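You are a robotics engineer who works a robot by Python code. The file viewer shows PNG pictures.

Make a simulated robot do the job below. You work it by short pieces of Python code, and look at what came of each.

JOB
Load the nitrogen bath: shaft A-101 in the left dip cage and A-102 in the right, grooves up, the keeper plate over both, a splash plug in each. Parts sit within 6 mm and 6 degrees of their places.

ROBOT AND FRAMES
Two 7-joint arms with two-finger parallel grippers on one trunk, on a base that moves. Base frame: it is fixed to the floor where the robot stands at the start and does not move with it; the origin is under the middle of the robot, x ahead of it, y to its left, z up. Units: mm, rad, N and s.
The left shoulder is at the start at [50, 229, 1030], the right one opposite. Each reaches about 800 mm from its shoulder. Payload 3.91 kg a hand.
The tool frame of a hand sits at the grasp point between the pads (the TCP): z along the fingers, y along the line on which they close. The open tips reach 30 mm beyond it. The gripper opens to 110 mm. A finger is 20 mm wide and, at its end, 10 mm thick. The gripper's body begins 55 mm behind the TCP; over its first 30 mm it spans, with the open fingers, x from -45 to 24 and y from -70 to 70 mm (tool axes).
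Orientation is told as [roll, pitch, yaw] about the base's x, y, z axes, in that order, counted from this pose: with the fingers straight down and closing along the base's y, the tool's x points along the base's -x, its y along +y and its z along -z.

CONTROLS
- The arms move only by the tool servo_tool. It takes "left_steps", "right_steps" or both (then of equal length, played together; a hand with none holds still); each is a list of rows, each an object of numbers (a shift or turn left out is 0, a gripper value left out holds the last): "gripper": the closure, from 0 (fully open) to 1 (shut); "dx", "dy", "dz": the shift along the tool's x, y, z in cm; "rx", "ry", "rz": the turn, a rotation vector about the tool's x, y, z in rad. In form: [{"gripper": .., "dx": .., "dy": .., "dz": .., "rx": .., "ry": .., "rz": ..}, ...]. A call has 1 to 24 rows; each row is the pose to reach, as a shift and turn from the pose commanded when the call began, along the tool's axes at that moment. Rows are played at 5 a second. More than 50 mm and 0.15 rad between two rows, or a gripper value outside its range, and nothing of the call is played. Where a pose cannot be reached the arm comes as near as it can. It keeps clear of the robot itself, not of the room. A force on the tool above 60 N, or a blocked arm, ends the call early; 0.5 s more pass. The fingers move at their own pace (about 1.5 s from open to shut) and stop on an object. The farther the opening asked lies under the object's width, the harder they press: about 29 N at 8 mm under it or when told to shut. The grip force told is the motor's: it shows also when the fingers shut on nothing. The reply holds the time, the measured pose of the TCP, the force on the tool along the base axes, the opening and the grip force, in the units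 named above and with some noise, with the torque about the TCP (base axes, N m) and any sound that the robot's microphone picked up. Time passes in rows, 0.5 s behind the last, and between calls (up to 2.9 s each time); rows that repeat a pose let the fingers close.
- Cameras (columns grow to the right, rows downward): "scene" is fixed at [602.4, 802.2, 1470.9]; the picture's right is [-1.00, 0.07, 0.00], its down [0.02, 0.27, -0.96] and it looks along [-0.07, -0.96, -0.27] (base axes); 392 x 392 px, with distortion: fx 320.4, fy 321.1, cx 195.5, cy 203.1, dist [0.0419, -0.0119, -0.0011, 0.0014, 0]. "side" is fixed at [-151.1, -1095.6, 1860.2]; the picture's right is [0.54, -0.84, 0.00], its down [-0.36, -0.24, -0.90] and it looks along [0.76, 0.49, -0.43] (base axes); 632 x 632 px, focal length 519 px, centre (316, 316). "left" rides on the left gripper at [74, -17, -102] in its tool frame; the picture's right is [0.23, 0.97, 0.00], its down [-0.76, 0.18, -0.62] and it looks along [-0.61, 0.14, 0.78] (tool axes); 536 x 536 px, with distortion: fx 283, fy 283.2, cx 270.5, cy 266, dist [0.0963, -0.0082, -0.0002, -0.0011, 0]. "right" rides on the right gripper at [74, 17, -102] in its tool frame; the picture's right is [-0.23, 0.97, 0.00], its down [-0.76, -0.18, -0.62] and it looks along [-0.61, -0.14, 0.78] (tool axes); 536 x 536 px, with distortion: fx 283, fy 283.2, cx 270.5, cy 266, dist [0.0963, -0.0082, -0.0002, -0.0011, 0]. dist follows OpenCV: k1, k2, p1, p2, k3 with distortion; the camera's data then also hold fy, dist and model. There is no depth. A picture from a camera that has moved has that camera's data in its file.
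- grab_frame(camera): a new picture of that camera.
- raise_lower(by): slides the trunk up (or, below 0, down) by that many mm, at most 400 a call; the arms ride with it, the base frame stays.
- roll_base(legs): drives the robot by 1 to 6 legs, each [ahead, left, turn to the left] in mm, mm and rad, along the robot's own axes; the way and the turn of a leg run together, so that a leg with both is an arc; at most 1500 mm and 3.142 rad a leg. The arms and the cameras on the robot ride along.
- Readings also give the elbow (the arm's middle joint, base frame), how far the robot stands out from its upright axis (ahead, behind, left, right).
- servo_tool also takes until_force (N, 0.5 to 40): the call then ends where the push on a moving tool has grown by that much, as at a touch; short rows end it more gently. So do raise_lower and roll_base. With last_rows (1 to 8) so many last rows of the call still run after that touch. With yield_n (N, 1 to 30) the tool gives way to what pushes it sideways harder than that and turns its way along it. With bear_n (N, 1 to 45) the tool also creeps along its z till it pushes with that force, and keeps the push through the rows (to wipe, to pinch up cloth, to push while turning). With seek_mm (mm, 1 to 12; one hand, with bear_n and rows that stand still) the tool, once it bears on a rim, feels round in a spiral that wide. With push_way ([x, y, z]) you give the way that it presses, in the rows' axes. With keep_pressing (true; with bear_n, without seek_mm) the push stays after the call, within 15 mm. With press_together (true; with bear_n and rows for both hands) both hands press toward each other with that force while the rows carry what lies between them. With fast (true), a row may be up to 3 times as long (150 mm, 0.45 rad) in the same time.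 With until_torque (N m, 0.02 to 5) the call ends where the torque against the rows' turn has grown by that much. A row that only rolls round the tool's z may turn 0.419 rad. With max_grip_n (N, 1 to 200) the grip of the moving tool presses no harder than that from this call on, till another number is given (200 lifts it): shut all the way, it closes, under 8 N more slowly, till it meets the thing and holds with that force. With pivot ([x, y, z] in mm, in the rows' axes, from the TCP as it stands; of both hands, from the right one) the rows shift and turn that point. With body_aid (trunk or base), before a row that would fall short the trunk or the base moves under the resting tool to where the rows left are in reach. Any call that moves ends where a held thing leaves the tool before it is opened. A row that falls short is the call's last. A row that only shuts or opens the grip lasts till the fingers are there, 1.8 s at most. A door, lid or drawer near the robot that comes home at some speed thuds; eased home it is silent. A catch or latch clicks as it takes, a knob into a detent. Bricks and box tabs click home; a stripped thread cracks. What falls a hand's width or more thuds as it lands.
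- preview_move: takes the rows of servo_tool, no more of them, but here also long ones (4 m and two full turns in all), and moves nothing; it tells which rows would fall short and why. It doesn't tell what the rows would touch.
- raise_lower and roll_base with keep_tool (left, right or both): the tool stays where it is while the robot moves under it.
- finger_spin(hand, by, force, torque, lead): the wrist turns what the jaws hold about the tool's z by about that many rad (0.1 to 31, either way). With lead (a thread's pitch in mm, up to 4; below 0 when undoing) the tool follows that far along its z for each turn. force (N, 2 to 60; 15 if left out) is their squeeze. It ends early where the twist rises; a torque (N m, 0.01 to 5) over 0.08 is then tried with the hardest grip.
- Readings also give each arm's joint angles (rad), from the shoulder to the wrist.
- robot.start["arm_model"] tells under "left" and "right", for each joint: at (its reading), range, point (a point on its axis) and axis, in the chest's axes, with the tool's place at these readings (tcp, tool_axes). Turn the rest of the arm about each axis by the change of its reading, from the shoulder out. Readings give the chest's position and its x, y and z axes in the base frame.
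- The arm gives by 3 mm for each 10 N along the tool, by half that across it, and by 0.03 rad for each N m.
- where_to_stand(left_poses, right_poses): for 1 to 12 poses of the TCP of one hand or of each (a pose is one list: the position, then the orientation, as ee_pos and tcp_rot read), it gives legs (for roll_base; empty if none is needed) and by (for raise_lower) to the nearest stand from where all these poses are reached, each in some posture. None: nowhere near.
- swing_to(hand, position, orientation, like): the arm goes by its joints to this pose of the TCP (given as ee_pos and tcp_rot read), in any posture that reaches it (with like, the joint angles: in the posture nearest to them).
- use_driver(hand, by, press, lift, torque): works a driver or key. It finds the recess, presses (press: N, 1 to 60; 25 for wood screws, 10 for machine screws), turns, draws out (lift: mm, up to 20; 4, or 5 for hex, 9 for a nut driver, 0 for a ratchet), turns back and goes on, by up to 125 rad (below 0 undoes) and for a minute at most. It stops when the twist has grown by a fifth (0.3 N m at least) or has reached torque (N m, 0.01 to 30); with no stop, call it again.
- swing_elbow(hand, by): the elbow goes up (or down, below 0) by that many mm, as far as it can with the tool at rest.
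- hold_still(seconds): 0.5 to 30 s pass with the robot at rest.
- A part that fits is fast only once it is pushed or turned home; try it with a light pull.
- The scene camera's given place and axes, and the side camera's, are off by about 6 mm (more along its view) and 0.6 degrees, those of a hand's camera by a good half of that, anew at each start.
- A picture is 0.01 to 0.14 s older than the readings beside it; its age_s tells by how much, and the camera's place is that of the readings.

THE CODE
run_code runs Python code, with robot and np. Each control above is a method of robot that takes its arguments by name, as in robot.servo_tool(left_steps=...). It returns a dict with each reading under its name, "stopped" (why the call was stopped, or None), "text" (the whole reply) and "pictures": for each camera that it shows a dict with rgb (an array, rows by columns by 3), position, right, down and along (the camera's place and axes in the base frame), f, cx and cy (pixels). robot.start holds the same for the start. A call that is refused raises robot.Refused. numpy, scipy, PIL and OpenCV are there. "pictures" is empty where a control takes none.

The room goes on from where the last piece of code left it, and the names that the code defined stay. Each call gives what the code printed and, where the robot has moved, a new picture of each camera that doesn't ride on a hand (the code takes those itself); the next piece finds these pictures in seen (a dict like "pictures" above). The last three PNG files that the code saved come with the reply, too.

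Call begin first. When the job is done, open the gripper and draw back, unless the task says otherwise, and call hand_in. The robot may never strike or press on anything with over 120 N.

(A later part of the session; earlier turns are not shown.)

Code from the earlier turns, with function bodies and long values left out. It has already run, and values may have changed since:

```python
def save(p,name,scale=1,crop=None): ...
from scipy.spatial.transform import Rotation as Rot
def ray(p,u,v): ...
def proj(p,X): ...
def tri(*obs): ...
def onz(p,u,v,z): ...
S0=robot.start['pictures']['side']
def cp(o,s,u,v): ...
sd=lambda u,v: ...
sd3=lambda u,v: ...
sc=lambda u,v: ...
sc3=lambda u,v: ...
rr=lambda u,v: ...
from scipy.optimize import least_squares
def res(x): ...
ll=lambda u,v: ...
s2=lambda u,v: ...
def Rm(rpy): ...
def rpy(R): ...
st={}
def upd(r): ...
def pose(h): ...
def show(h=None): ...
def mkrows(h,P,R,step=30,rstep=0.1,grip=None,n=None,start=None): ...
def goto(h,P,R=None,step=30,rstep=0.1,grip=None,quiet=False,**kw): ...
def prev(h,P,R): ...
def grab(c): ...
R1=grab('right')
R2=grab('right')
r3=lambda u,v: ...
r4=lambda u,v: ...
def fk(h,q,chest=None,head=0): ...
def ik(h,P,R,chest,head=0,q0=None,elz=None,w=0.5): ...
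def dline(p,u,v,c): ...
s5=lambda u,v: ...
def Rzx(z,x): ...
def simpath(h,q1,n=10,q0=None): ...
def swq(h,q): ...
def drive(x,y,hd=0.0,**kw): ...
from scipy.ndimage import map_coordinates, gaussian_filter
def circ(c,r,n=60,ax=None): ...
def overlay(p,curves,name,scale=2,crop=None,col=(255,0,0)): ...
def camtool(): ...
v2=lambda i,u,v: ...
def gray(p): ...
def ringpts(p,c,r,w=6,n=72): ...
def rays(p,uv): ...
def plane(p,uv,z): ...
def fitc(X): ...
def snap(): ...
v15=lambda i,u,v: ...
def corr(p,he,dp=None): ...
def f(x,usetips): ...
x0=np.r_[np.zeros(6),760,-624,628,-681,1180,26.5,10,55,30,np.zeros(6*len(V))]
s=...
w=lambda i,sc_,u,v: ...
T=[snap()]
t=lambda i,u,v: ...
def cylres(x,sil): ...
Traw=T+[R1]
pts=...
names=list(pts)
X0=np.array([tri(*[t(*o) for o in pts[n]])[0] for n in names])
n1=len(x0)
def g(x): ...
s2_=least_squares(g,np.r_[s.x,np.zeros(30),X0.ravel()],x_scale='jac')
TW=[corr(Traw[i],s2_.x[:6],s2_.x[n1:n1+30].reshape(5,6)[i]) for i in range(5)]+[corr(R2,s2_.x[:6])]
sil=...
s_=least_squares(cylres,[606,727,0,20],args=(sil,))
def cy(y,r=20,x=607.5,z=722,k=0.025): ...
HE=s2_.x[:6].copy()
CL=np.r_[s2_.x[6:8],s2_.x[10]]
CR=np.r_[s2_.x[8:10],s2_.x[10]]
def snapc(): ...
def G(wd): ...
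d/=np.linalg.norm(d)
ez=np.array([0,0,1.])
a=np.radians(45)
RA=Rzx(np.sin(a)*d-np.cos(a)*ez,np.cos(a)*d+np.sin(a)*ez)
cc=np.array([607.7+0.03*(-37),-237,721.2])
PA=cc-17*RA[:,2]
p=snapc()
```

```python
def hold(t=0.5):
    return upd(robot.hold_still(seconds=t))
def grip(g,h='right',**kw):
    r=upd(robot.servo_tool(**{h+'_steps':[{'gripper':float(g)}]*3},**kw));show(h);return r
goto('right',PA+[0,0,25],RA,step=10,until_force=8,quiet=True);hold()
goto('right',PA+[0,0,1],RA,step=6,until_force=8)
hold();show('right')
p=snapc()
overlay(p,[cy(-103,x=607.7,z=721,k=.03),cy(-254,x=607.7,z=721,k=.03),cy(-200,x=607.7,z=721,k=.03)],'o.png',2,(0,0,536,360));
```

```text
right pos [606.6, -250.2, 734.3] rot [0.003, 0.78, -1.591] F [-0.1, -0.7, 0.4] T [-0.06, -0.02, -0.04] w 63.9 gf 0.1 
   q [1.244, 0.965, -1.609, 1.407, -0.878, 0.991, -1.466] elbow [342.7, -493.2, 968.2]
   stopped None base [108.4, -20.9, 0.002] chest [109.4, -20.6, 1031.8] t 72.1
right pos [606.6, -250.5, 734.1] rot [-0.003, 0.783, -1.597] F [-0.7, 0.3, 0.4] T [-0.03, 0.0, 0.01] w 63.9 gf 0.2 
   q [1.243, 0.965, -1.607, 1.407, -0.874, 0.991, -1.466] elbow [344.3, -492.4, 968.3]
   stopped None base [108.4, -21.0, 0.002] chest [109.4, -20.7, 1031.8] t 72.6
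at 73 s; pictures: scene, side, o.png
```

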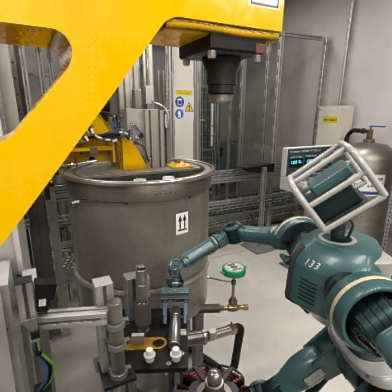

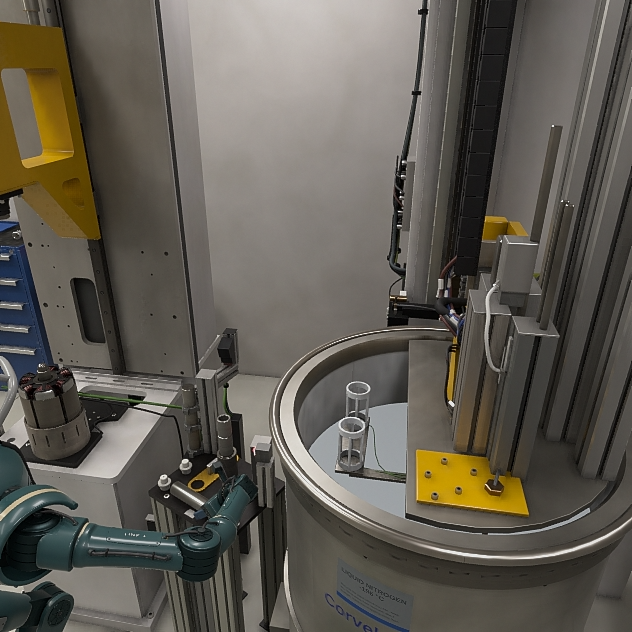

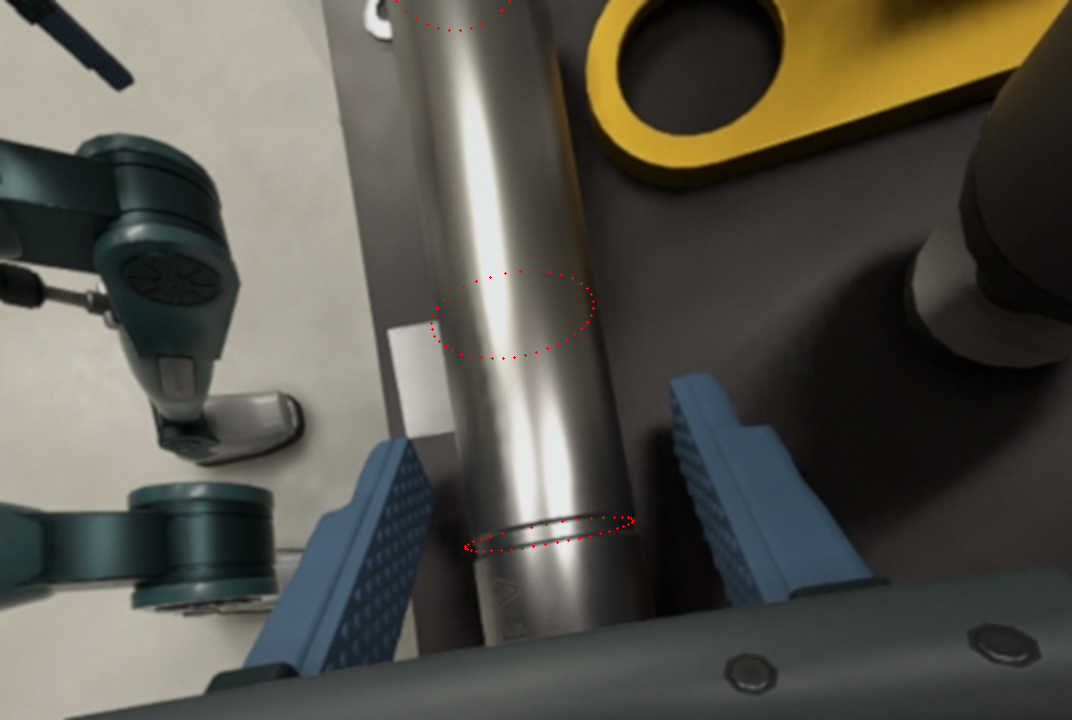

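```python
goto('right',PA+[0.5,1.5,0],RA,step=6,until_force=8,quiet=True)
upd(robot.servo_tool(right_steps=[{'gripper':G(50)},{'gripper':G(43)},{'gripper':G(40)},{'gripper':1.0},{'gripper':1.0}]));hold();show('right')
pg0=snapc();Pg0,Rg0=pose('right')
P,R=pose('right')
goto('right',P+[0,0,25],R,step=4);hold();show('right')
pg1=snapc();save(pg0,'r1.png',1.5,(0,0,536,360));save(pg1,'r2.png',1.5,(0,0,536,360))
```

```text
right pos [607.7, -248.0, 733.1] rot [0.0, 0.782, -1.603] F [-0.7, 0.1, 0.1] T [-0.04, 0.01, 0.09] w 39.7 gf 29.0 
   q [1.241, 0.963, -1.609, 1.414, -0.88, 0.981, -1.454] elbow [341.7, -494.8, 968.4]
   stopped None base [108.4, -21.0, 0.002] chest [109.4, -20.7, 1031.8] t 76.1
right pos [607.2, -248.2, 759.3] rot [-0.005, 0.782, -1.607] F [-0.2, 0.9, -9.7] T [-0.38, 0.01, 0.02] w 39.7 gf 28.7 
   q [1.285, 0.99, -1.597, 1.459, -0.894, 1.007, -1.396] elbow [338.6, -499.2, 978.1]
   stopped None base [108.4, -20.9, 0.002] chest [111.3, -21.0, 1031.9] t 79.1
right pos [607.2, -248.2, 759.2] rot [-0.004, 0.783, -1.607] F [-0.7, 0.0, -10.3] T [-0.39, 0.03, -0.03] w 39.7 gf 29.9 
   q [1.285, 0.99, -1.597, 1.457, -0.894, 1.007, -1.396] elbow [338.6, -499.2, 978.1]
   stopped None base [108.4, -21.0, 0.002] chest [111.3, -21.1, 1031.9] t 79.6
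at 80 s; pictures: scene, side, r1.png, r2.png
```

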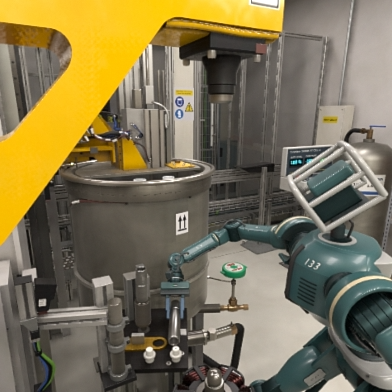

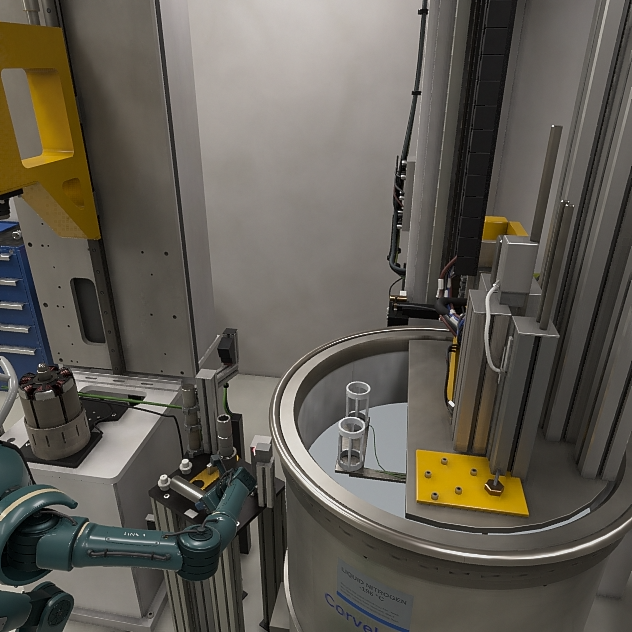

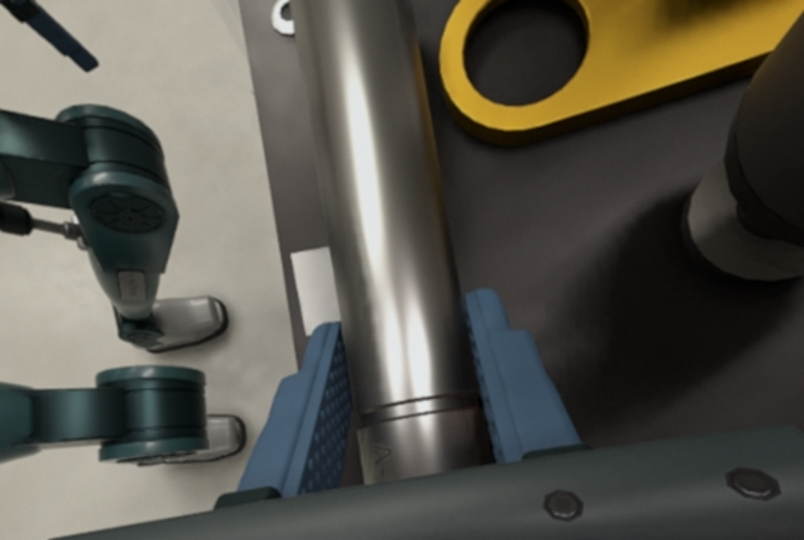

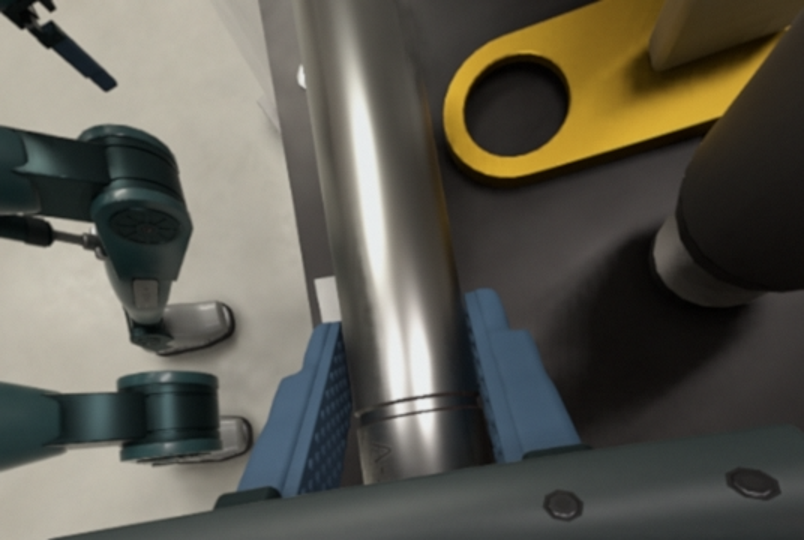

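```python
sd_t=Rg0.T@d; sc_t=Rg0.T@(cc-Pg0); print(sd_t,sc_t)
sd_t[1]=0;sd_t/=np.linalg.norm(sd_t);sc_t[1]=0
goto('right',[585,-245,930],R,step=20,quiet=True)
Rmid=Rot.from_rotvec([-0.8,0,0]).as_matrix()@RA
Rup=Rm([0,-0.785,-0.7])
print(ik('right',[560,-240,1010],Rmid,st['chest position']),ik('right',[580,-280,1060],Rup,st['chest position']))
goto('right',[560,-240,1010],Rmid,step=20,rstep=0.07)
goto('right',[580,-280,1060],Rup,step=20,rstep=0.07)
p=snapc();show('right');save(p,'r2.png',1.5,(0,0,536,360))
```

```text
[ 0.70950382 -0.00221267  0.70469811] [-0.61077121 -1.46360365 16.16560926]
(array([ 2.07,  0.8 , -1.69,  1.71, -1.22,  1.76, -0.63]), np.float64(0.0), array([ 364., -460., 1135.]), array([ 556., -237., 1200.])) (array([ 2.24,  0.81, -1.78,  2.  , -1.82,  1.83, -1.41]), np.float64(0.0), array([ 344., -461., 1165.]), array([ 477., -193., 1194.]))
right pos [559.6, -240.0, 1011.4] rot [0.024, -0.015, -1.592] F [0.4, -0.2, -9.7] T [-0.19, 0.0, 0.01] w 39.7 gf 29.0 
   q [2.026, 0.805, -1.637, 1.714, -1.244, 1.782, -0.62] elbow [366.5, -455.4, 1130.2]
   stopped None base [108.4, -21.0, 0.002] chest [110.0, -21.6, 1030.7] t 85.2
right pos [579.8, -279.3, 1057.4] rot [0.0, -0.78, -0.701] F [0.7, 0.4, -9.6] T [0.07, 0.15, 0.01] w 39.7 gf 28.9 
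   q [2.306, 0.791, -1.88, 2.007, -1.784, 1.765, -1.384] elbow [332.0, -457.9, 1180.1]
   stopped None base [108.4, -20.9, 0.002] chest [110.0, -21.6, 1030.2] t 89.1
right pos [579.9, -278.9, 1057.7] rot [0.0, -0.78, -0.701] F [-0.5, 0.1, -10.0] T [0.1, 0.07, 0.0] w 39.7 gf 29.0 
   q [2.306, 0.789, -1.88, 2.005, -1.782, 1.765, -1.382] elbow [332.0, -457.9, 1180.1]
   stopped None base [108.4, -21.0, 0.002] chest [110.0, -21.6, 1030.2] t 89.6
at 90 s; pictures: scene, side, r2.png
```

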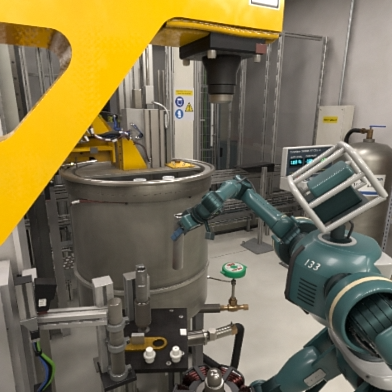

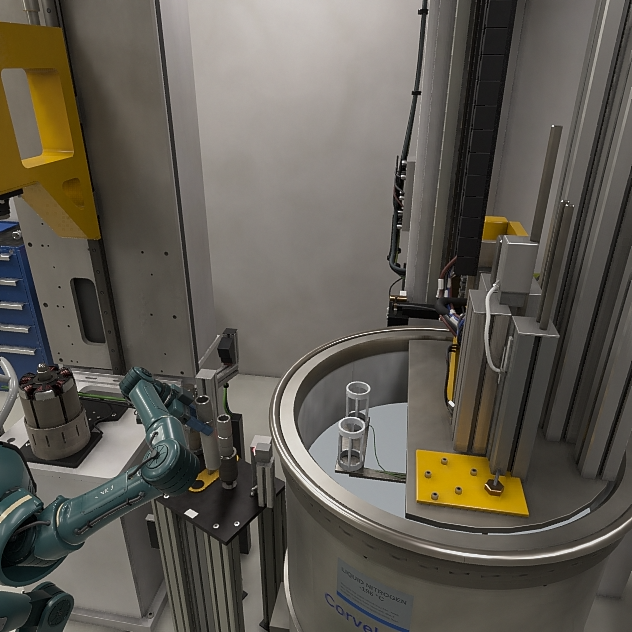

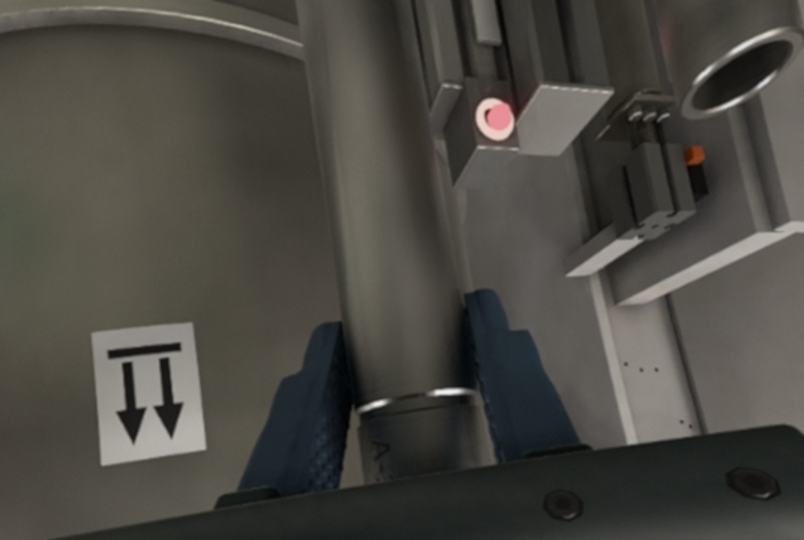

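```python
Rup=Rm([0,-0.785,-0.45])
goto('right',[570,-300,1090],Rup,step=20,quiet=True)
upd(robot.raise_lower(by=float(1277-st['chest position'][2])))
goto('right',[580,-340,1390],Rup,step=20)
```

```text
right pos [580.4, -339.9, 1390.2] rot [-0.001, -0.789, -0.45] F [0.4, -0.3, -9.4] T [0.11, 0.12, -0.03] w 39.7 gf 28.8 
   q [2.449, 0.993, -1.794, 1.887, -1.73, 1.689, -1.93] elbow [284.9, -498.3, 1418.1]
   stopped None base [108.4, -21.0, 0.002] chest [111.0, -22.2, 1274.3] t 95.4
at 95 s; pictures: scene, side
```

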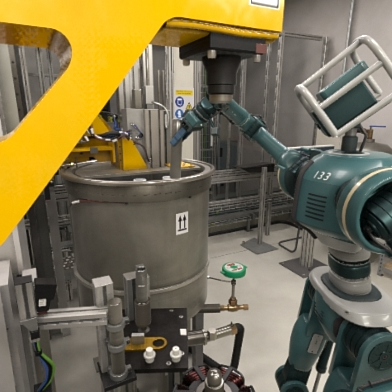

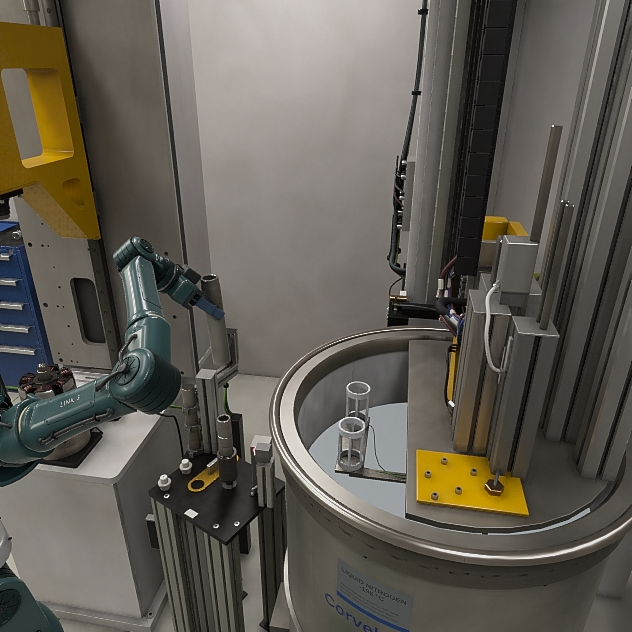

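```python
assert st['right_ee_pos'][2]>1380 and st['right_grip_width']>35
drive(210,-190)
p=snapc();save(p,'r2.png',1.5,(0,0,536,360))
```

```text
right pos [679.7, -510.5, 1389.1] rot [-0.001, -0.789, -0.45] F [0.0, -0.2, -9.6] T [0.06, 0.15, -0.01] w 39.7 gf 28.6 
   q [2.449, 0.993, -1.796, 1.89, -1.73, 1.689, -1.929] elbow [381.3, -671.3, 1413.1]
   stopped None base [207.3, -191.9, -0.005] chest [212.7, -191.8, 1274.5] t 97.8
at 98 s; pictures: scene, side, r2.png
```

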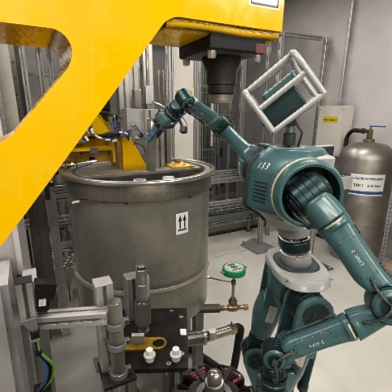

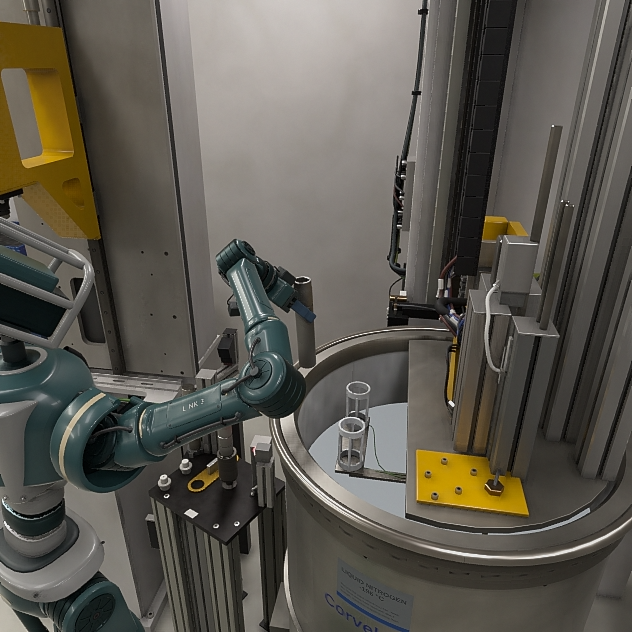

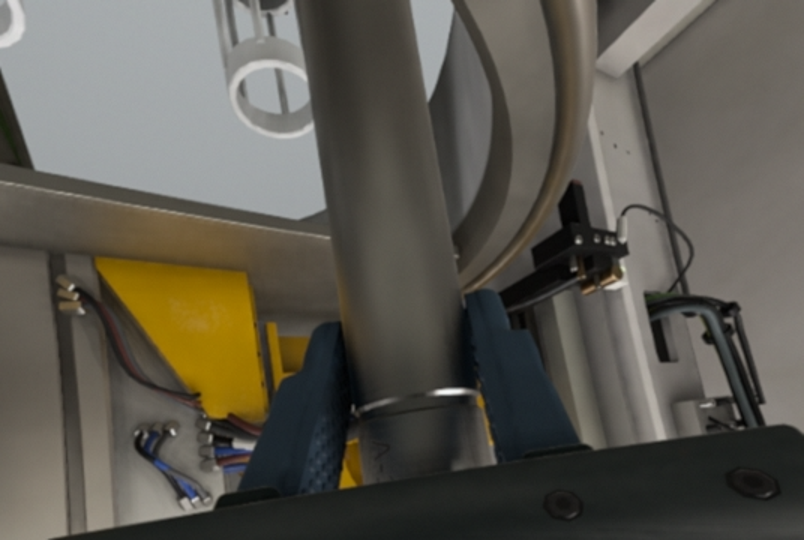

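```python
def alignR(R,dt,dw=np.array([0,0,-1.])):
    v=R@dt;ax=np.cross(v,dw);s=np.linalg.norm(ax)
    return R if s<1e-9 else Rot.from_rotvec(ax/s*np.arctan2(s,v@dw)).as_matrix()@R
def ring3(c,ax,r,n=40):
    ax=ax/np.linalg.norm(ax);u=np.cross(ax,[0.3,0.9,0.1]);u/=np.linalg.norm(u);v=np.cross(ax,u);a=np.linspace(0,2*np.pi,n,endpoint=False)
    return c+r*(np.cos(a)[:,None]*u+np.sin(a)[:,None]*v)
def shaftw():
    P,R=pose('right');return P+R@(sc_t+Lb*sd_t),R@sd_t
Lb=134
Rins=alignR(Rup,sd_t)
def place(c,z,R=None,**kw):
    R=Rins if R is None else R
    return goto('right',np.array([c[0],c[1],z])-R@(sc_t+Lb*sd_t),R,**kw)
place(CL,1245,step=20,quiet=True);hold();place(CL,1210,step=10,until_force=6)
p=snapc();S=grab('side');C=grab('scene');b,dw=shaftw();print(b,dw)
cur=[ring3(b-k*dw,dw,20) for k in (0,50,100,153,204)]+[circ(CL,25.5,40)]
overlay(p,cur,'o.png',3,(100,0,420,330));overlay(S,cur,'o2.png',6,(310,280,410,430));overlay(C,cur,'o3.png',10,(110,115,180,195));
```

```text
right pos [745.3, -617.7, 1353.2] rot [-0.001, -0.789, -0.452] F [-0.7, 0.6, -9.4] T [0.07, 0.13, 0.03] w 39.7 gf 28.6 
   q [2.327, 1.108, -1.868, 1.646, -1.854, 1.461, -2.222] elbow [376.8, -689.0, 1375.3]
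   stopped None base [207.4, -192.2, -0.005] chest [211.9, -191.0, 1274.0] t 103.1
[ 756.28316636 -623.3098769  1208.14390901] [-1.24794103e-04 -7.22778743e-04 -9.99999731e-01]
at 104 s; pictures: scene, side, o.png, o2.png, o3.png
```

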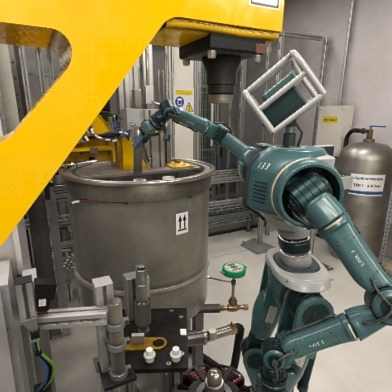

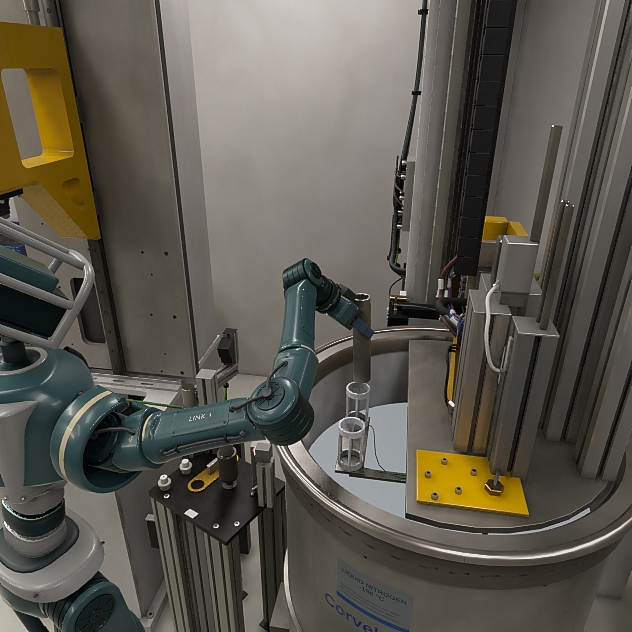

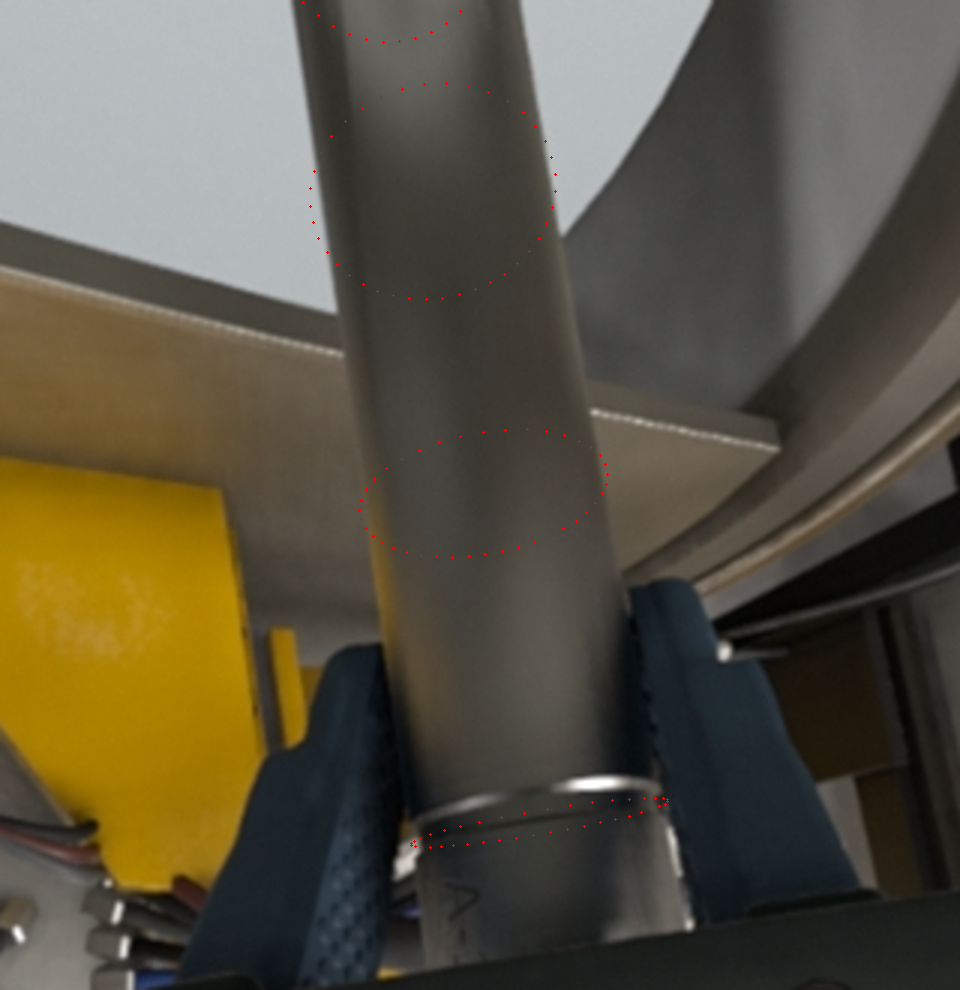

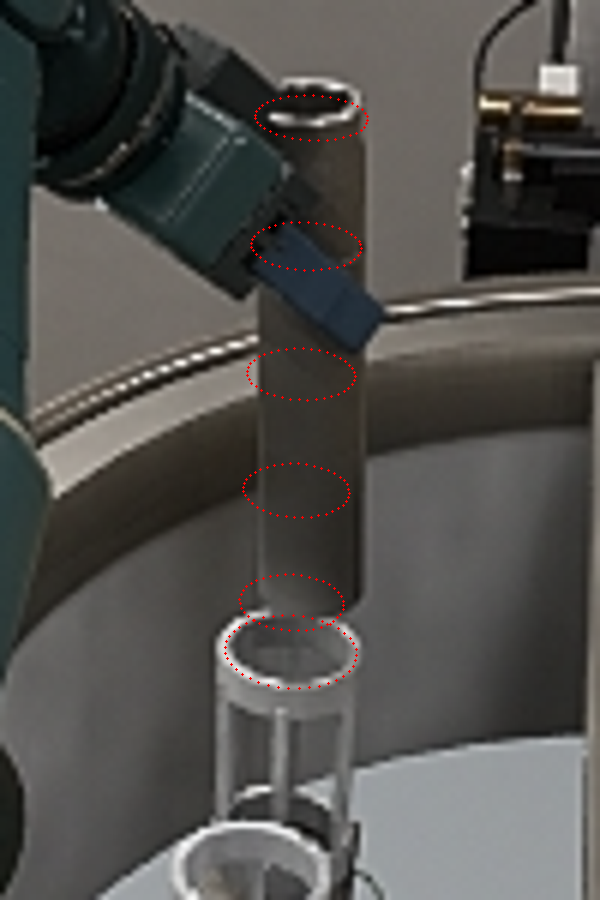

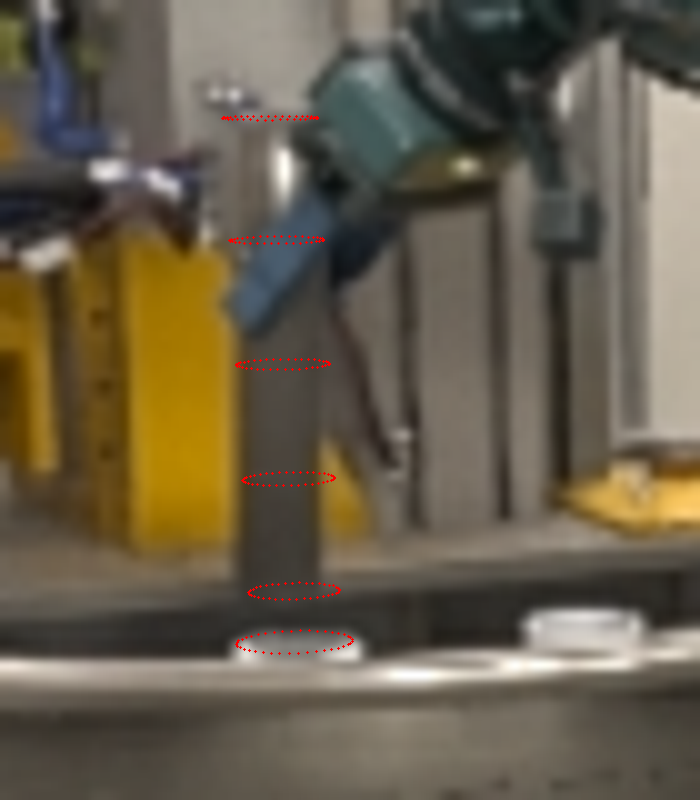

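```python
# calibrate the side camera on known points
sr=[(CL,ringpts(S0,np.r_[760.2,-620.8,1184],25.8,w=8)),(CR,ringpts(S0,np.r_[630.2,-676.7,1184],25.8,w=8))]
kp=[([605.7,-62.7,746.1],sd(130,537)[1:]),([585.2,-90,702.2],sd(153,671)[1:]),([582.1,-288.2,703],sd(497,881)[1:]),([665.5,-137.1,707],sd(368,592)[1:])]
def fs(x):
    q=corr(S0,x);e=[x[:3]/[5,5,8],x[3:]/0.01]
    for c,uv in sr: e.append((np.linalg.norm(plane(q,uv,c[2])[:,:2]-c[:2],axis=1)-25.5)/1.5)
    for X,uv in kp: e.append((proj(q,X)[0]-uv)/0.4)
    return np.concatenate(e)
ss=least_squares(fs,np.zeros(6),x_scale='jac');SE=ss.x;print(SE.round(4),ss.fun[-8:].round(1))
def sidec(n=3):
    ps=[grab('side') for i in range(n)];q=dict(ps[0]);q['rgb']=np.mean([x['rgb'].astype(float) for x in ps],0);return corr(q,SE)
def silpts(p,b,dw,ks,r=20,w=5,minc=4,sides=(-1,1)):
    g=gaussian_filter(p['rgb'].astype(float),(0.5,0.5,0));out=[];o=np.array(p['position'])
    for k in ks:
        c=b-k*dw;v=c-o;v=v-dw*(v@dw);D=np.linalg.norm(v);v/=D;n=np.cross(dw,v)
        for sg in sides:
            rs=np.linspace(r-w,r+w,61);acc=0
            for kk in (-2,0,2):
                uv=proj(p,c-kk*dw+sg*(rs/np.sqrt(1-(r/D)**2))[:,None]*n)
                acc=acc+np.stack([map_coordinates(g[...,ch],[uv[:,1],uv[:,0]],order=3,mode='nearest') for ch in range(3)],1)/3
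            uv=proj(p,c+sg*(rs/np.sqrt(1-(r/D)**2))[:,None]*n)
            if (uv<1).any():continue
            gr=np.linalg.norm(np.gradient(acc,axis=0),axis=1)/np.linalg.norm(uv[1]-uv[0])/1.73;j=gr.argmax()
            if 2<j<58 and gr[j]>minc: out.append((p,uv[j,0],uv[j,1]))
    return out
def fitaxis(sets,b,dw,r=20):
    def f_(x):
        bb=b+np.r_[x[:2],0];dd=dw+np.r_[x[2:4],0];dd=dd/np.linalg.norm(dd);e=[]
        for j,(sl,sig) in enumerate(sets):
            for o_ in sl:
                o,rr_=ray(*o_);n=np.cross(rr_,dd);e.append((abs((bb-o)@n)/np.linalg.norm(n)-r-x[4+j])/sig)
        return np.r_[e,x[4:]/0.1]
    s=least_squares(f_,np.zeros(4+len(sets)),loss='soft_l1');dd=dw+np.r_[s.x[2:4],0]
    print('fit',s.x.round(3),'rms',np.abs(s.fun).mean().round(2),[len(a) for a,_ in sets])
    return b+np.r_[s.x[:2],0],dd/np.linalg.norm(dd)
Sc=sidec()
fw=np.array([np.cos(-.45),np.sin(-.45),0]);b1=b+8*fw;d1=dw+0.045*fw;d1/=np.linalg.norm(d1)
for it in range(2):
    hs=silpts(p,b1,d1,np.arange(10,110,5),w=3);ssd=silpts(Sc,b1,d1,np.r_[np.arange(10,105,5),np.arange(150,195,5)],w=6)
    b1,d1=fitaxis([(hs,0.3),(ssd,0.7)],b1,d1);print(b1,d1)
cur=[ring3(b1-k*d1,d1,20) for k in (0,50,100,153,204)]+[circ(CL,25.5,40)]
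overlay(p,cur,'o.png',2,(100,0,420,330));overlay(Sc,cur,'o2.png',6,(310,280,410,430));
```

```text
[ 4.8880e-01 -3.2156e+00  7.2236e+00 -4.7000e-03  2.0000e-04 -4.0000e-03] [ 1.   0.6  0.   0.2 -1.2 -0.7 -0.1  0.1]
fit [ 1.831 -1.273  0.014 -0.004 -0.348 -0.054] rms 0.99 [39, 50]
[ 765.31774758 -628.06247639 1208.14390901] [ 0.05403494 -0.02435162 -0.99824207]
fit [-0.089  0.035 -0.003  0.001 -0.366 -0.134] rms 1.08 [40, 51]
[ 765.22904806 -628.02780247 1208.14390901] [ 0.0507277  -0.02367426 -0.99843189]
at 104 s; pictures: o.png, o2.png
```

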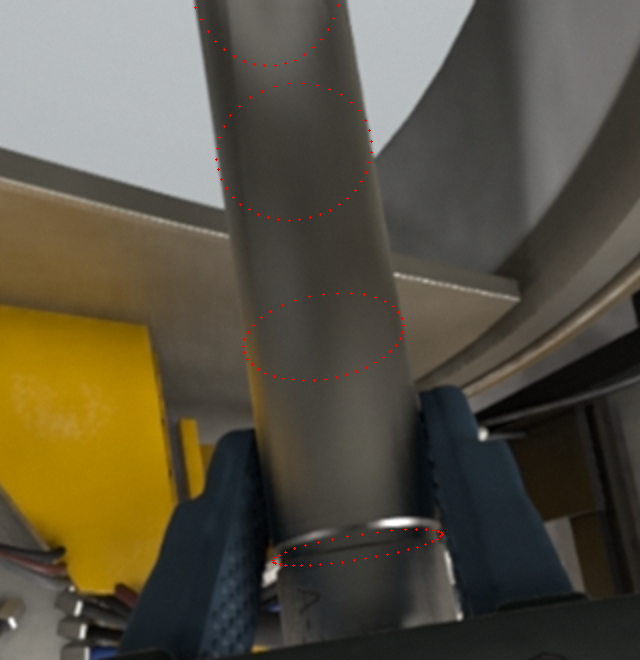

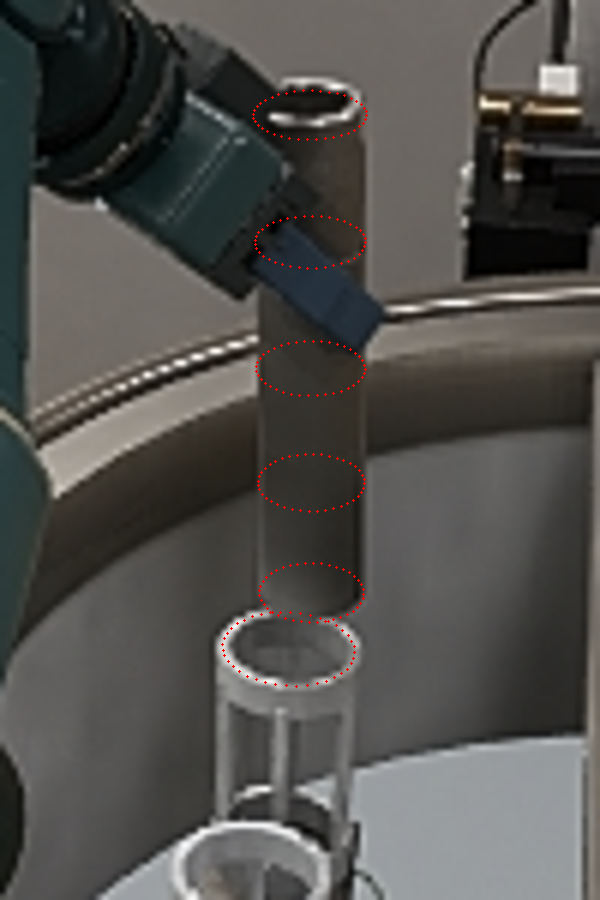

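```python
def setmodel(b1,d1,PR):
    global sd_t,sc_t
    P,R=PR;sd_t=R.T@d1;sc_t=R.T@(b1-Lb*d1-P);print('model',sc_t.round(2),sd_t.round(4))
setmodel(b1,d1,p['tcp'])
Rins=alignR(Rup,sd_t)
place(CL,1205,step=6,rstep=0.02,until_force=6,quiet=True);hold();place(CL,1200,step=6,rstep=0.02,until_force=6)
def measure(ks=np.r_[np.arange(10,105,5),np.arange(150,195,5)],hk=np.arange(10,110,5)):
    global p,Sc
    p=snapc();Sc=sidec();b1,d1=shaftw();print('pred',b1.round(1),d1.round(3))
    for it in range(2):
        hs=silpts(p,b1,d1,hk,w=3);ssd=silpts(Sc,b1,d1,ks,w=6)
        b1,d1=fitaxis([(hs,0.3),(ssd,0.7)],b1,d1)
    print('meas',b1.round(1),d1.round(3))
    cur=[ring3(b1-k*d1,d1,20) for k in (0,50,100,153,204)]+[circ(CL,25.5,40),circ(CR,25.5,40)]
    overlay(p,cur,'o.png',2,(100,0,420,330));overlay(Sc,cur,'o2.png',6,(300,280,410,480));save(Sc,'o3.png',6,(300,280,410,480))
    return b1,d1
b1,d1=measure()
```

```text
model [-2.32 -0.54 18.18] [0.6691 0.0016 0.7432]
right pos [744.8, -616.4, 1347.4] rot [-0.008, -0.731, -0.444] F [0.3, 1.0, -9.7] T [0.05, 0.11, 0.01] w 39.7 gf 28.6 
   q [2.316, 1.093, -1.864, 1.618, -1.81, 1.489, -2.241] elbow [377.9, -685.1, 1375.9]
   stopped None base [207.4, -192.2, -0.005] chest [212.0, -191.0, 1273.9] t 105.8
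pred [ 756.5 -623.6 1201.7] [-0.003 -0.002 -1.   ]
fit [-0.104  0.123  0.003 -0.003 -0.297 -0.468] rms 0.97 [38, 51]
fit [ 0.017 -0.02   0.001 -0.001 -0.301 -0.341] rms 1.04 [38, 53]
meas [ 756.4 -623.5 1201.7] [ 0.001 -0.006 -1.   ]
at 106 s; pictures: scene, side, o.png, o2.png, o3.png
```

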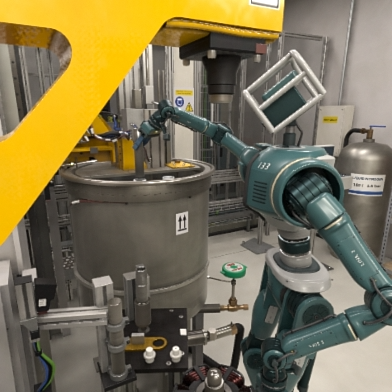

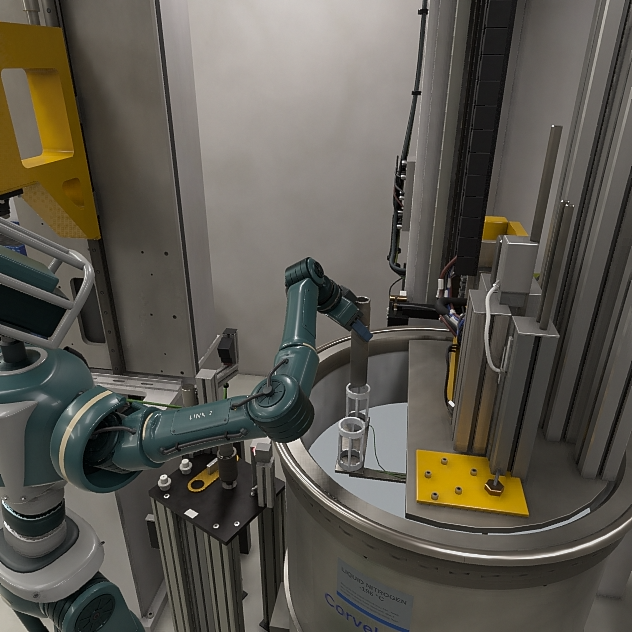

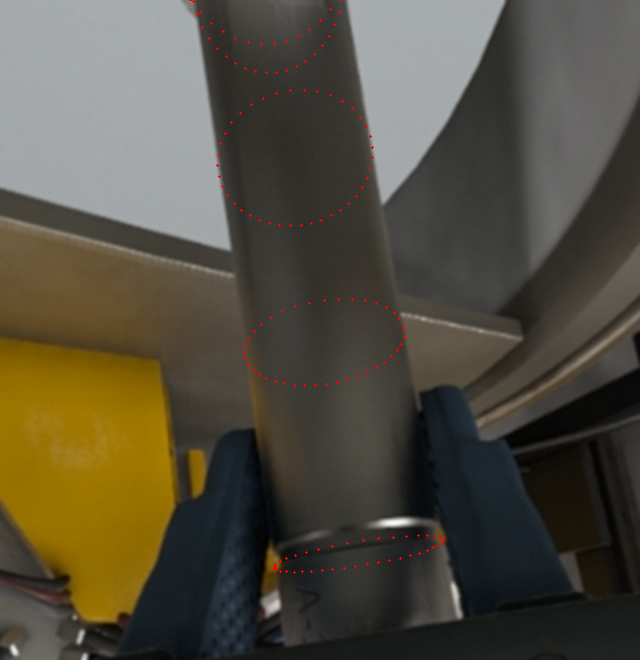

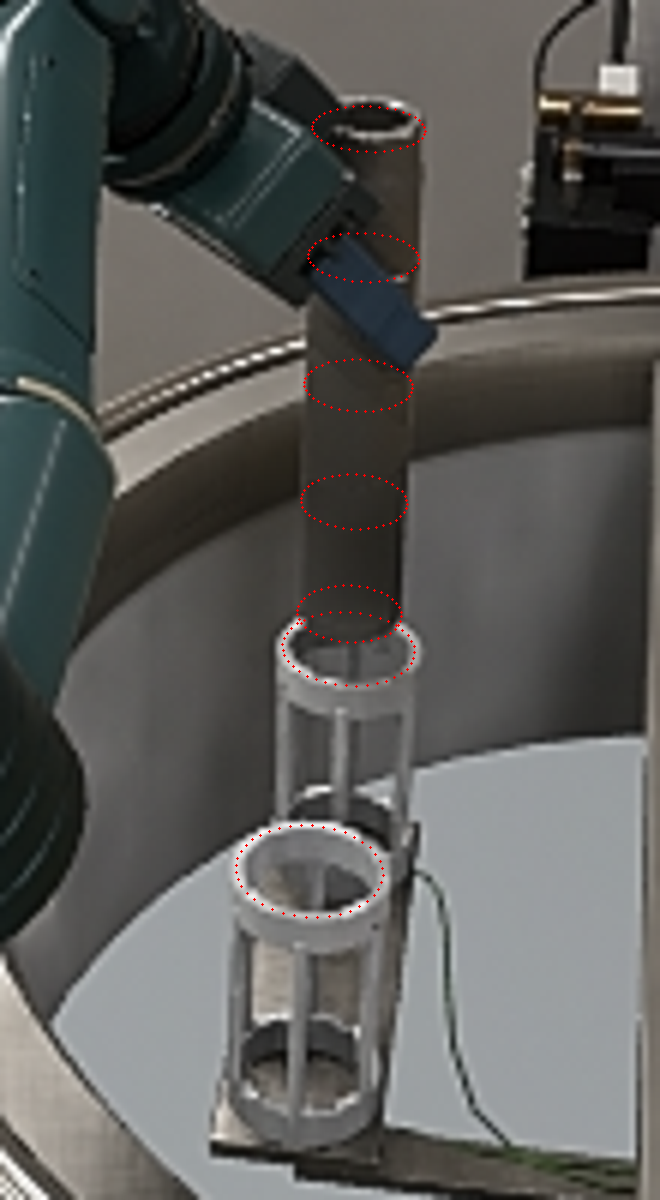

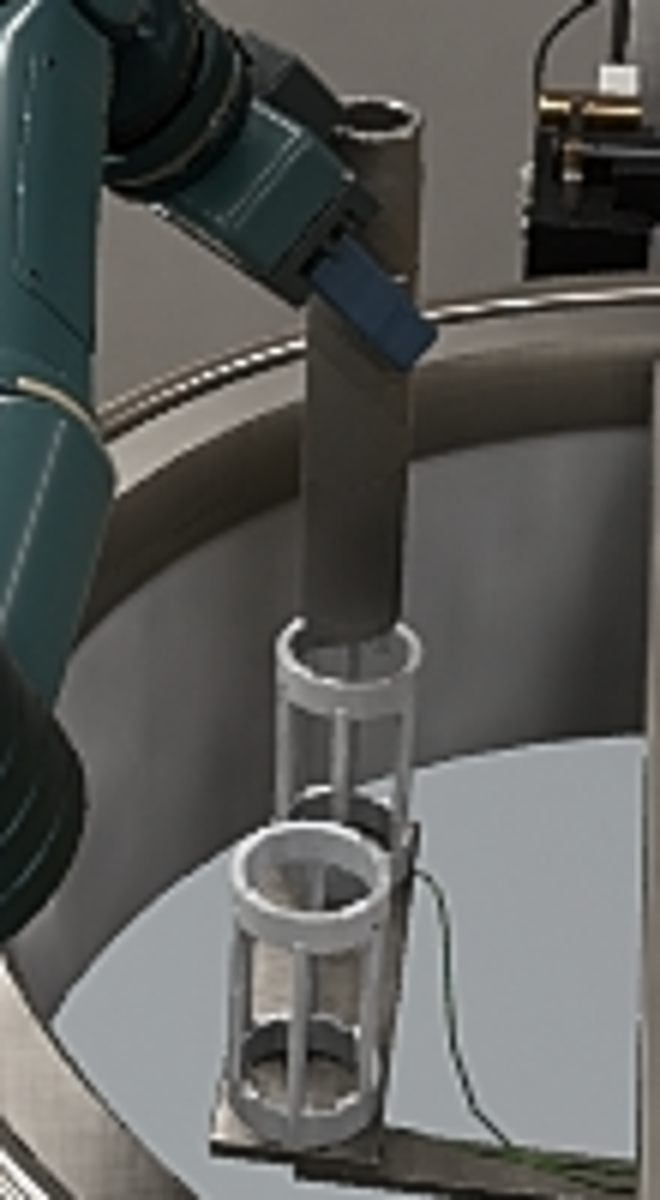

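```python
r=place(CL,1170,step=5,until_force=5);hold();print(shaftw())
if not r['stopped']:
    r=place(CL,1115,step=6,until_force=5);hold();print(shaftw())
p=snapc();Sc=sidec();b1,d1=shaftw()
cur=[ring3(b1-k*d1,d1,20) for k in (0,50,100,153,204)]+[circ(CL,25.5,40),circ(CR,25.5,40)]
overlay(p,cur,'o.png',2,(100,0,420,330));overlay(Sc,cur,'o2.png',5,(270,280,410,480));
```

```text
right pos [745.4, -617.8, 1313.1] rot [-0.002, -0.736, -0.442] F [-0.2, -0.1, -9.2] T [0.07, 0.15, -0.02] w 39.7 gf 29.1 
   q [2.265, 1.143, -1.88, 1.689, -1.854, 1.433, -2.199] elbow [376.7, -692.2, 1364.0]
   stopped None base [207.4, -192.2, -0.005] chest [211.9, -191.1, 1274.0] t 108.2
(array([ 758.10858804, -622.739372  , 1168.58038104]), array([ 0.00276419, -0.00117958, -0.99999548]))
right pos [744.3, -618.7, 1261.4] rot [-0.002, -0.728, -0.449] F [0.5, -0.1, -9.6] T [0.06, 0.13, -0.02] w 39.7 gf 29.3 
   q [2.178, 1.201, -1.908, 1.775, -1.932, 1.36, -2.122] elbow [370.7, -705.3, 1344.2]
   stopped None base [207.4, -192.2, -0.005] chest [212.0, -191.1, 1274.0] t 111.3
(array([ 755.80974923, -624.92126648, 1115.7704337 ]), array([-0.00445117,  0.00227361, -0.99998751]))
at 112 s; pictures: scene, side, o.png, o2.png
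```

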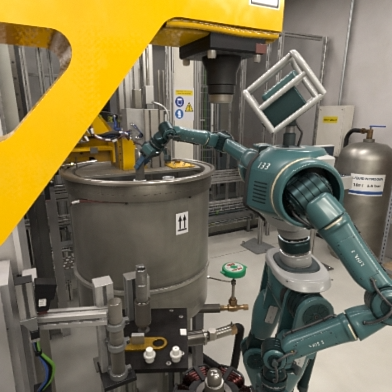

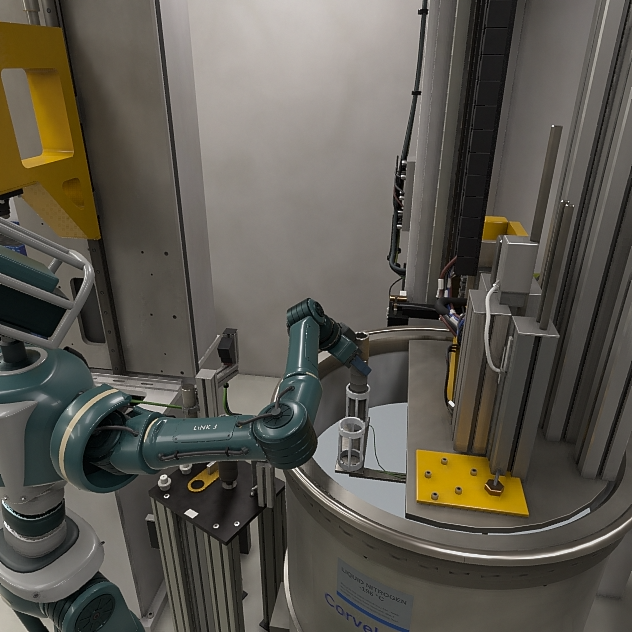

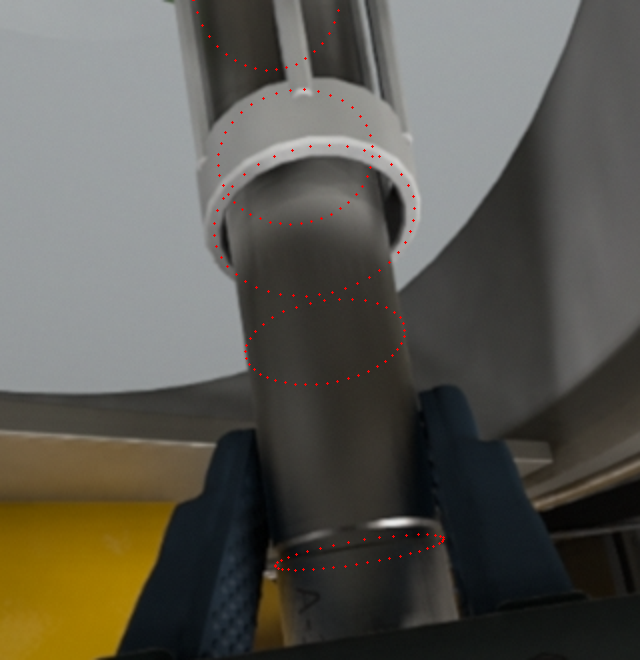

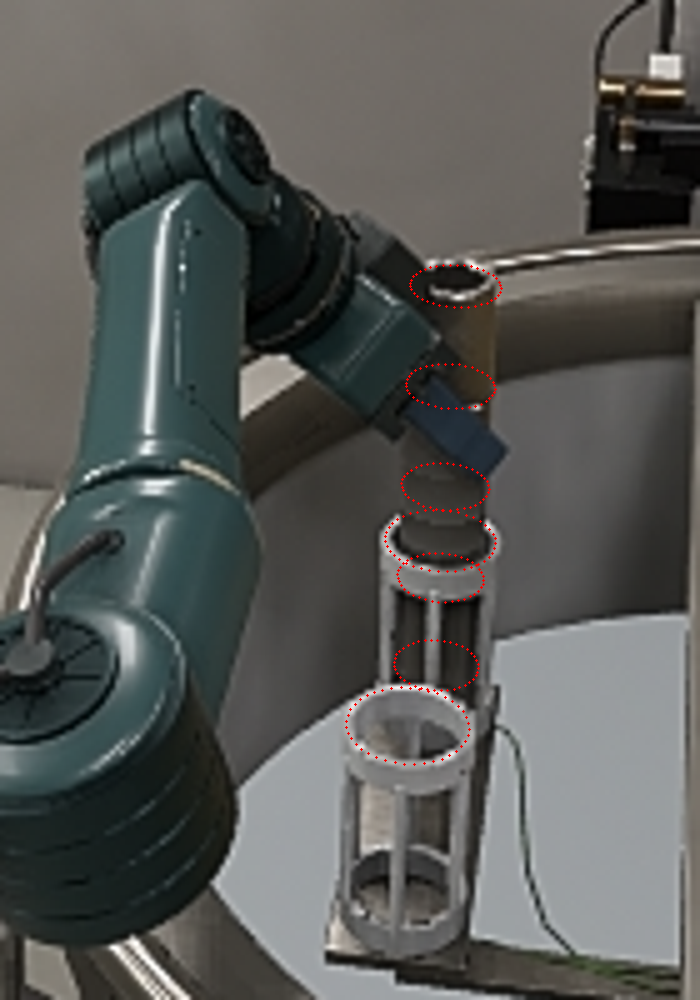

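```python
def avg(n=4,h='right'):
    Ps=[];Rs=[];Fs=[]
    for i in range(n):
        hold();P,R=pose(h);Ps.append(P);Rs.append(R);Fs.append(st[h+'_ft_force'])
    st[h+'_ee_pos']=np.mean(Ps,0).round(2).tolist();st[h+'_tcp_rot']=rpy(Rot.from_matrix(Rs).mean().as_matrix()).round(4).tolist();st[h+'_ft_force']=np.mean(Fs,0).round(2).tolist()
avg();print(shaftw())
place(CL,1106,step=4,until_force=5,quiet=True);avg();print(shaftw(),st['right_ft_force'])
r=place(CL,1078,step=2,until_force=6);avg();print(shaftw(),st['right_ft_force'])
```

```text
(array([ 755.80974923, -624.92126648, 1115.7904337 ]), array([-0.00445117,  0.00227361, -0.99998751]))
(array([ 757.80974923, -622.64126648, 1105.5704337 ]), array([-0.00445117,  0.00227361, -0.99998751])) [0.45, -0.3, -9.72]
!! 8.9 0.01 time_s: 120.6
left_ee_pos: [349.2, 154.5, 686.4]
left_tcp_rot: [0.123, -0.008, 0.246]
left_ft_force: [0.3, 0.1, 0.9]
left_ft_torque: [0.04, 0.01, 0.02]
left_grip_width: 110.2
left_grip_force: 0.1
left_joint angles: [-0.66, 0.447, -0.087, 1.759, 0.208, -1.101, 0.49]
left_elbow: [102.1, 170.8, 1041.4]
right_ee_pos: [744.6, -616.0, 1232.8]
right_tcp_rot: [0.0, -0.743, -0.452]
right_ft_force: [0.6, -1.0, -4.2]
right_ft_torque: [0.0, -0.01, -0.01]
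right_grip_width: 39.7
right_grip_force: 29.2
right_joint angles: [2.147, 1.22, -1.953, 1.82, -1.99, 1.3, -2.061]
right_elbow: [370.1, -702.8, 1334.8]
ri
right pos [744.6, -616.0, 1232.8] rot [0.0, -0.743, -0.452] F [0.6, -1.0, -4.2] T [0.0, -0.01, -0.01] w 39.7 gf 29.2 
   q [2.147, 1.22, -1.953, 1.82, -1.99, 1.3, -2.061] elbow [370.1, -702.8, 1334.8]
   stopped stopped in row 13 (right hand): the force on the tool changed by as much as was asked; the commanded pose now lies on the row's line, as far along as the tool got base [207.4, -192.2, -0.005] chest [211.5, -190.7, 1274.2] t 120.6
(array([ 758.13295705, -622.92223978, 1086.95346738]), array([ 0.00757571, -0.00271848, -0.99996761])) [0.57, -0.8, -6.78]
at 123 s; pictures: scene, side
```

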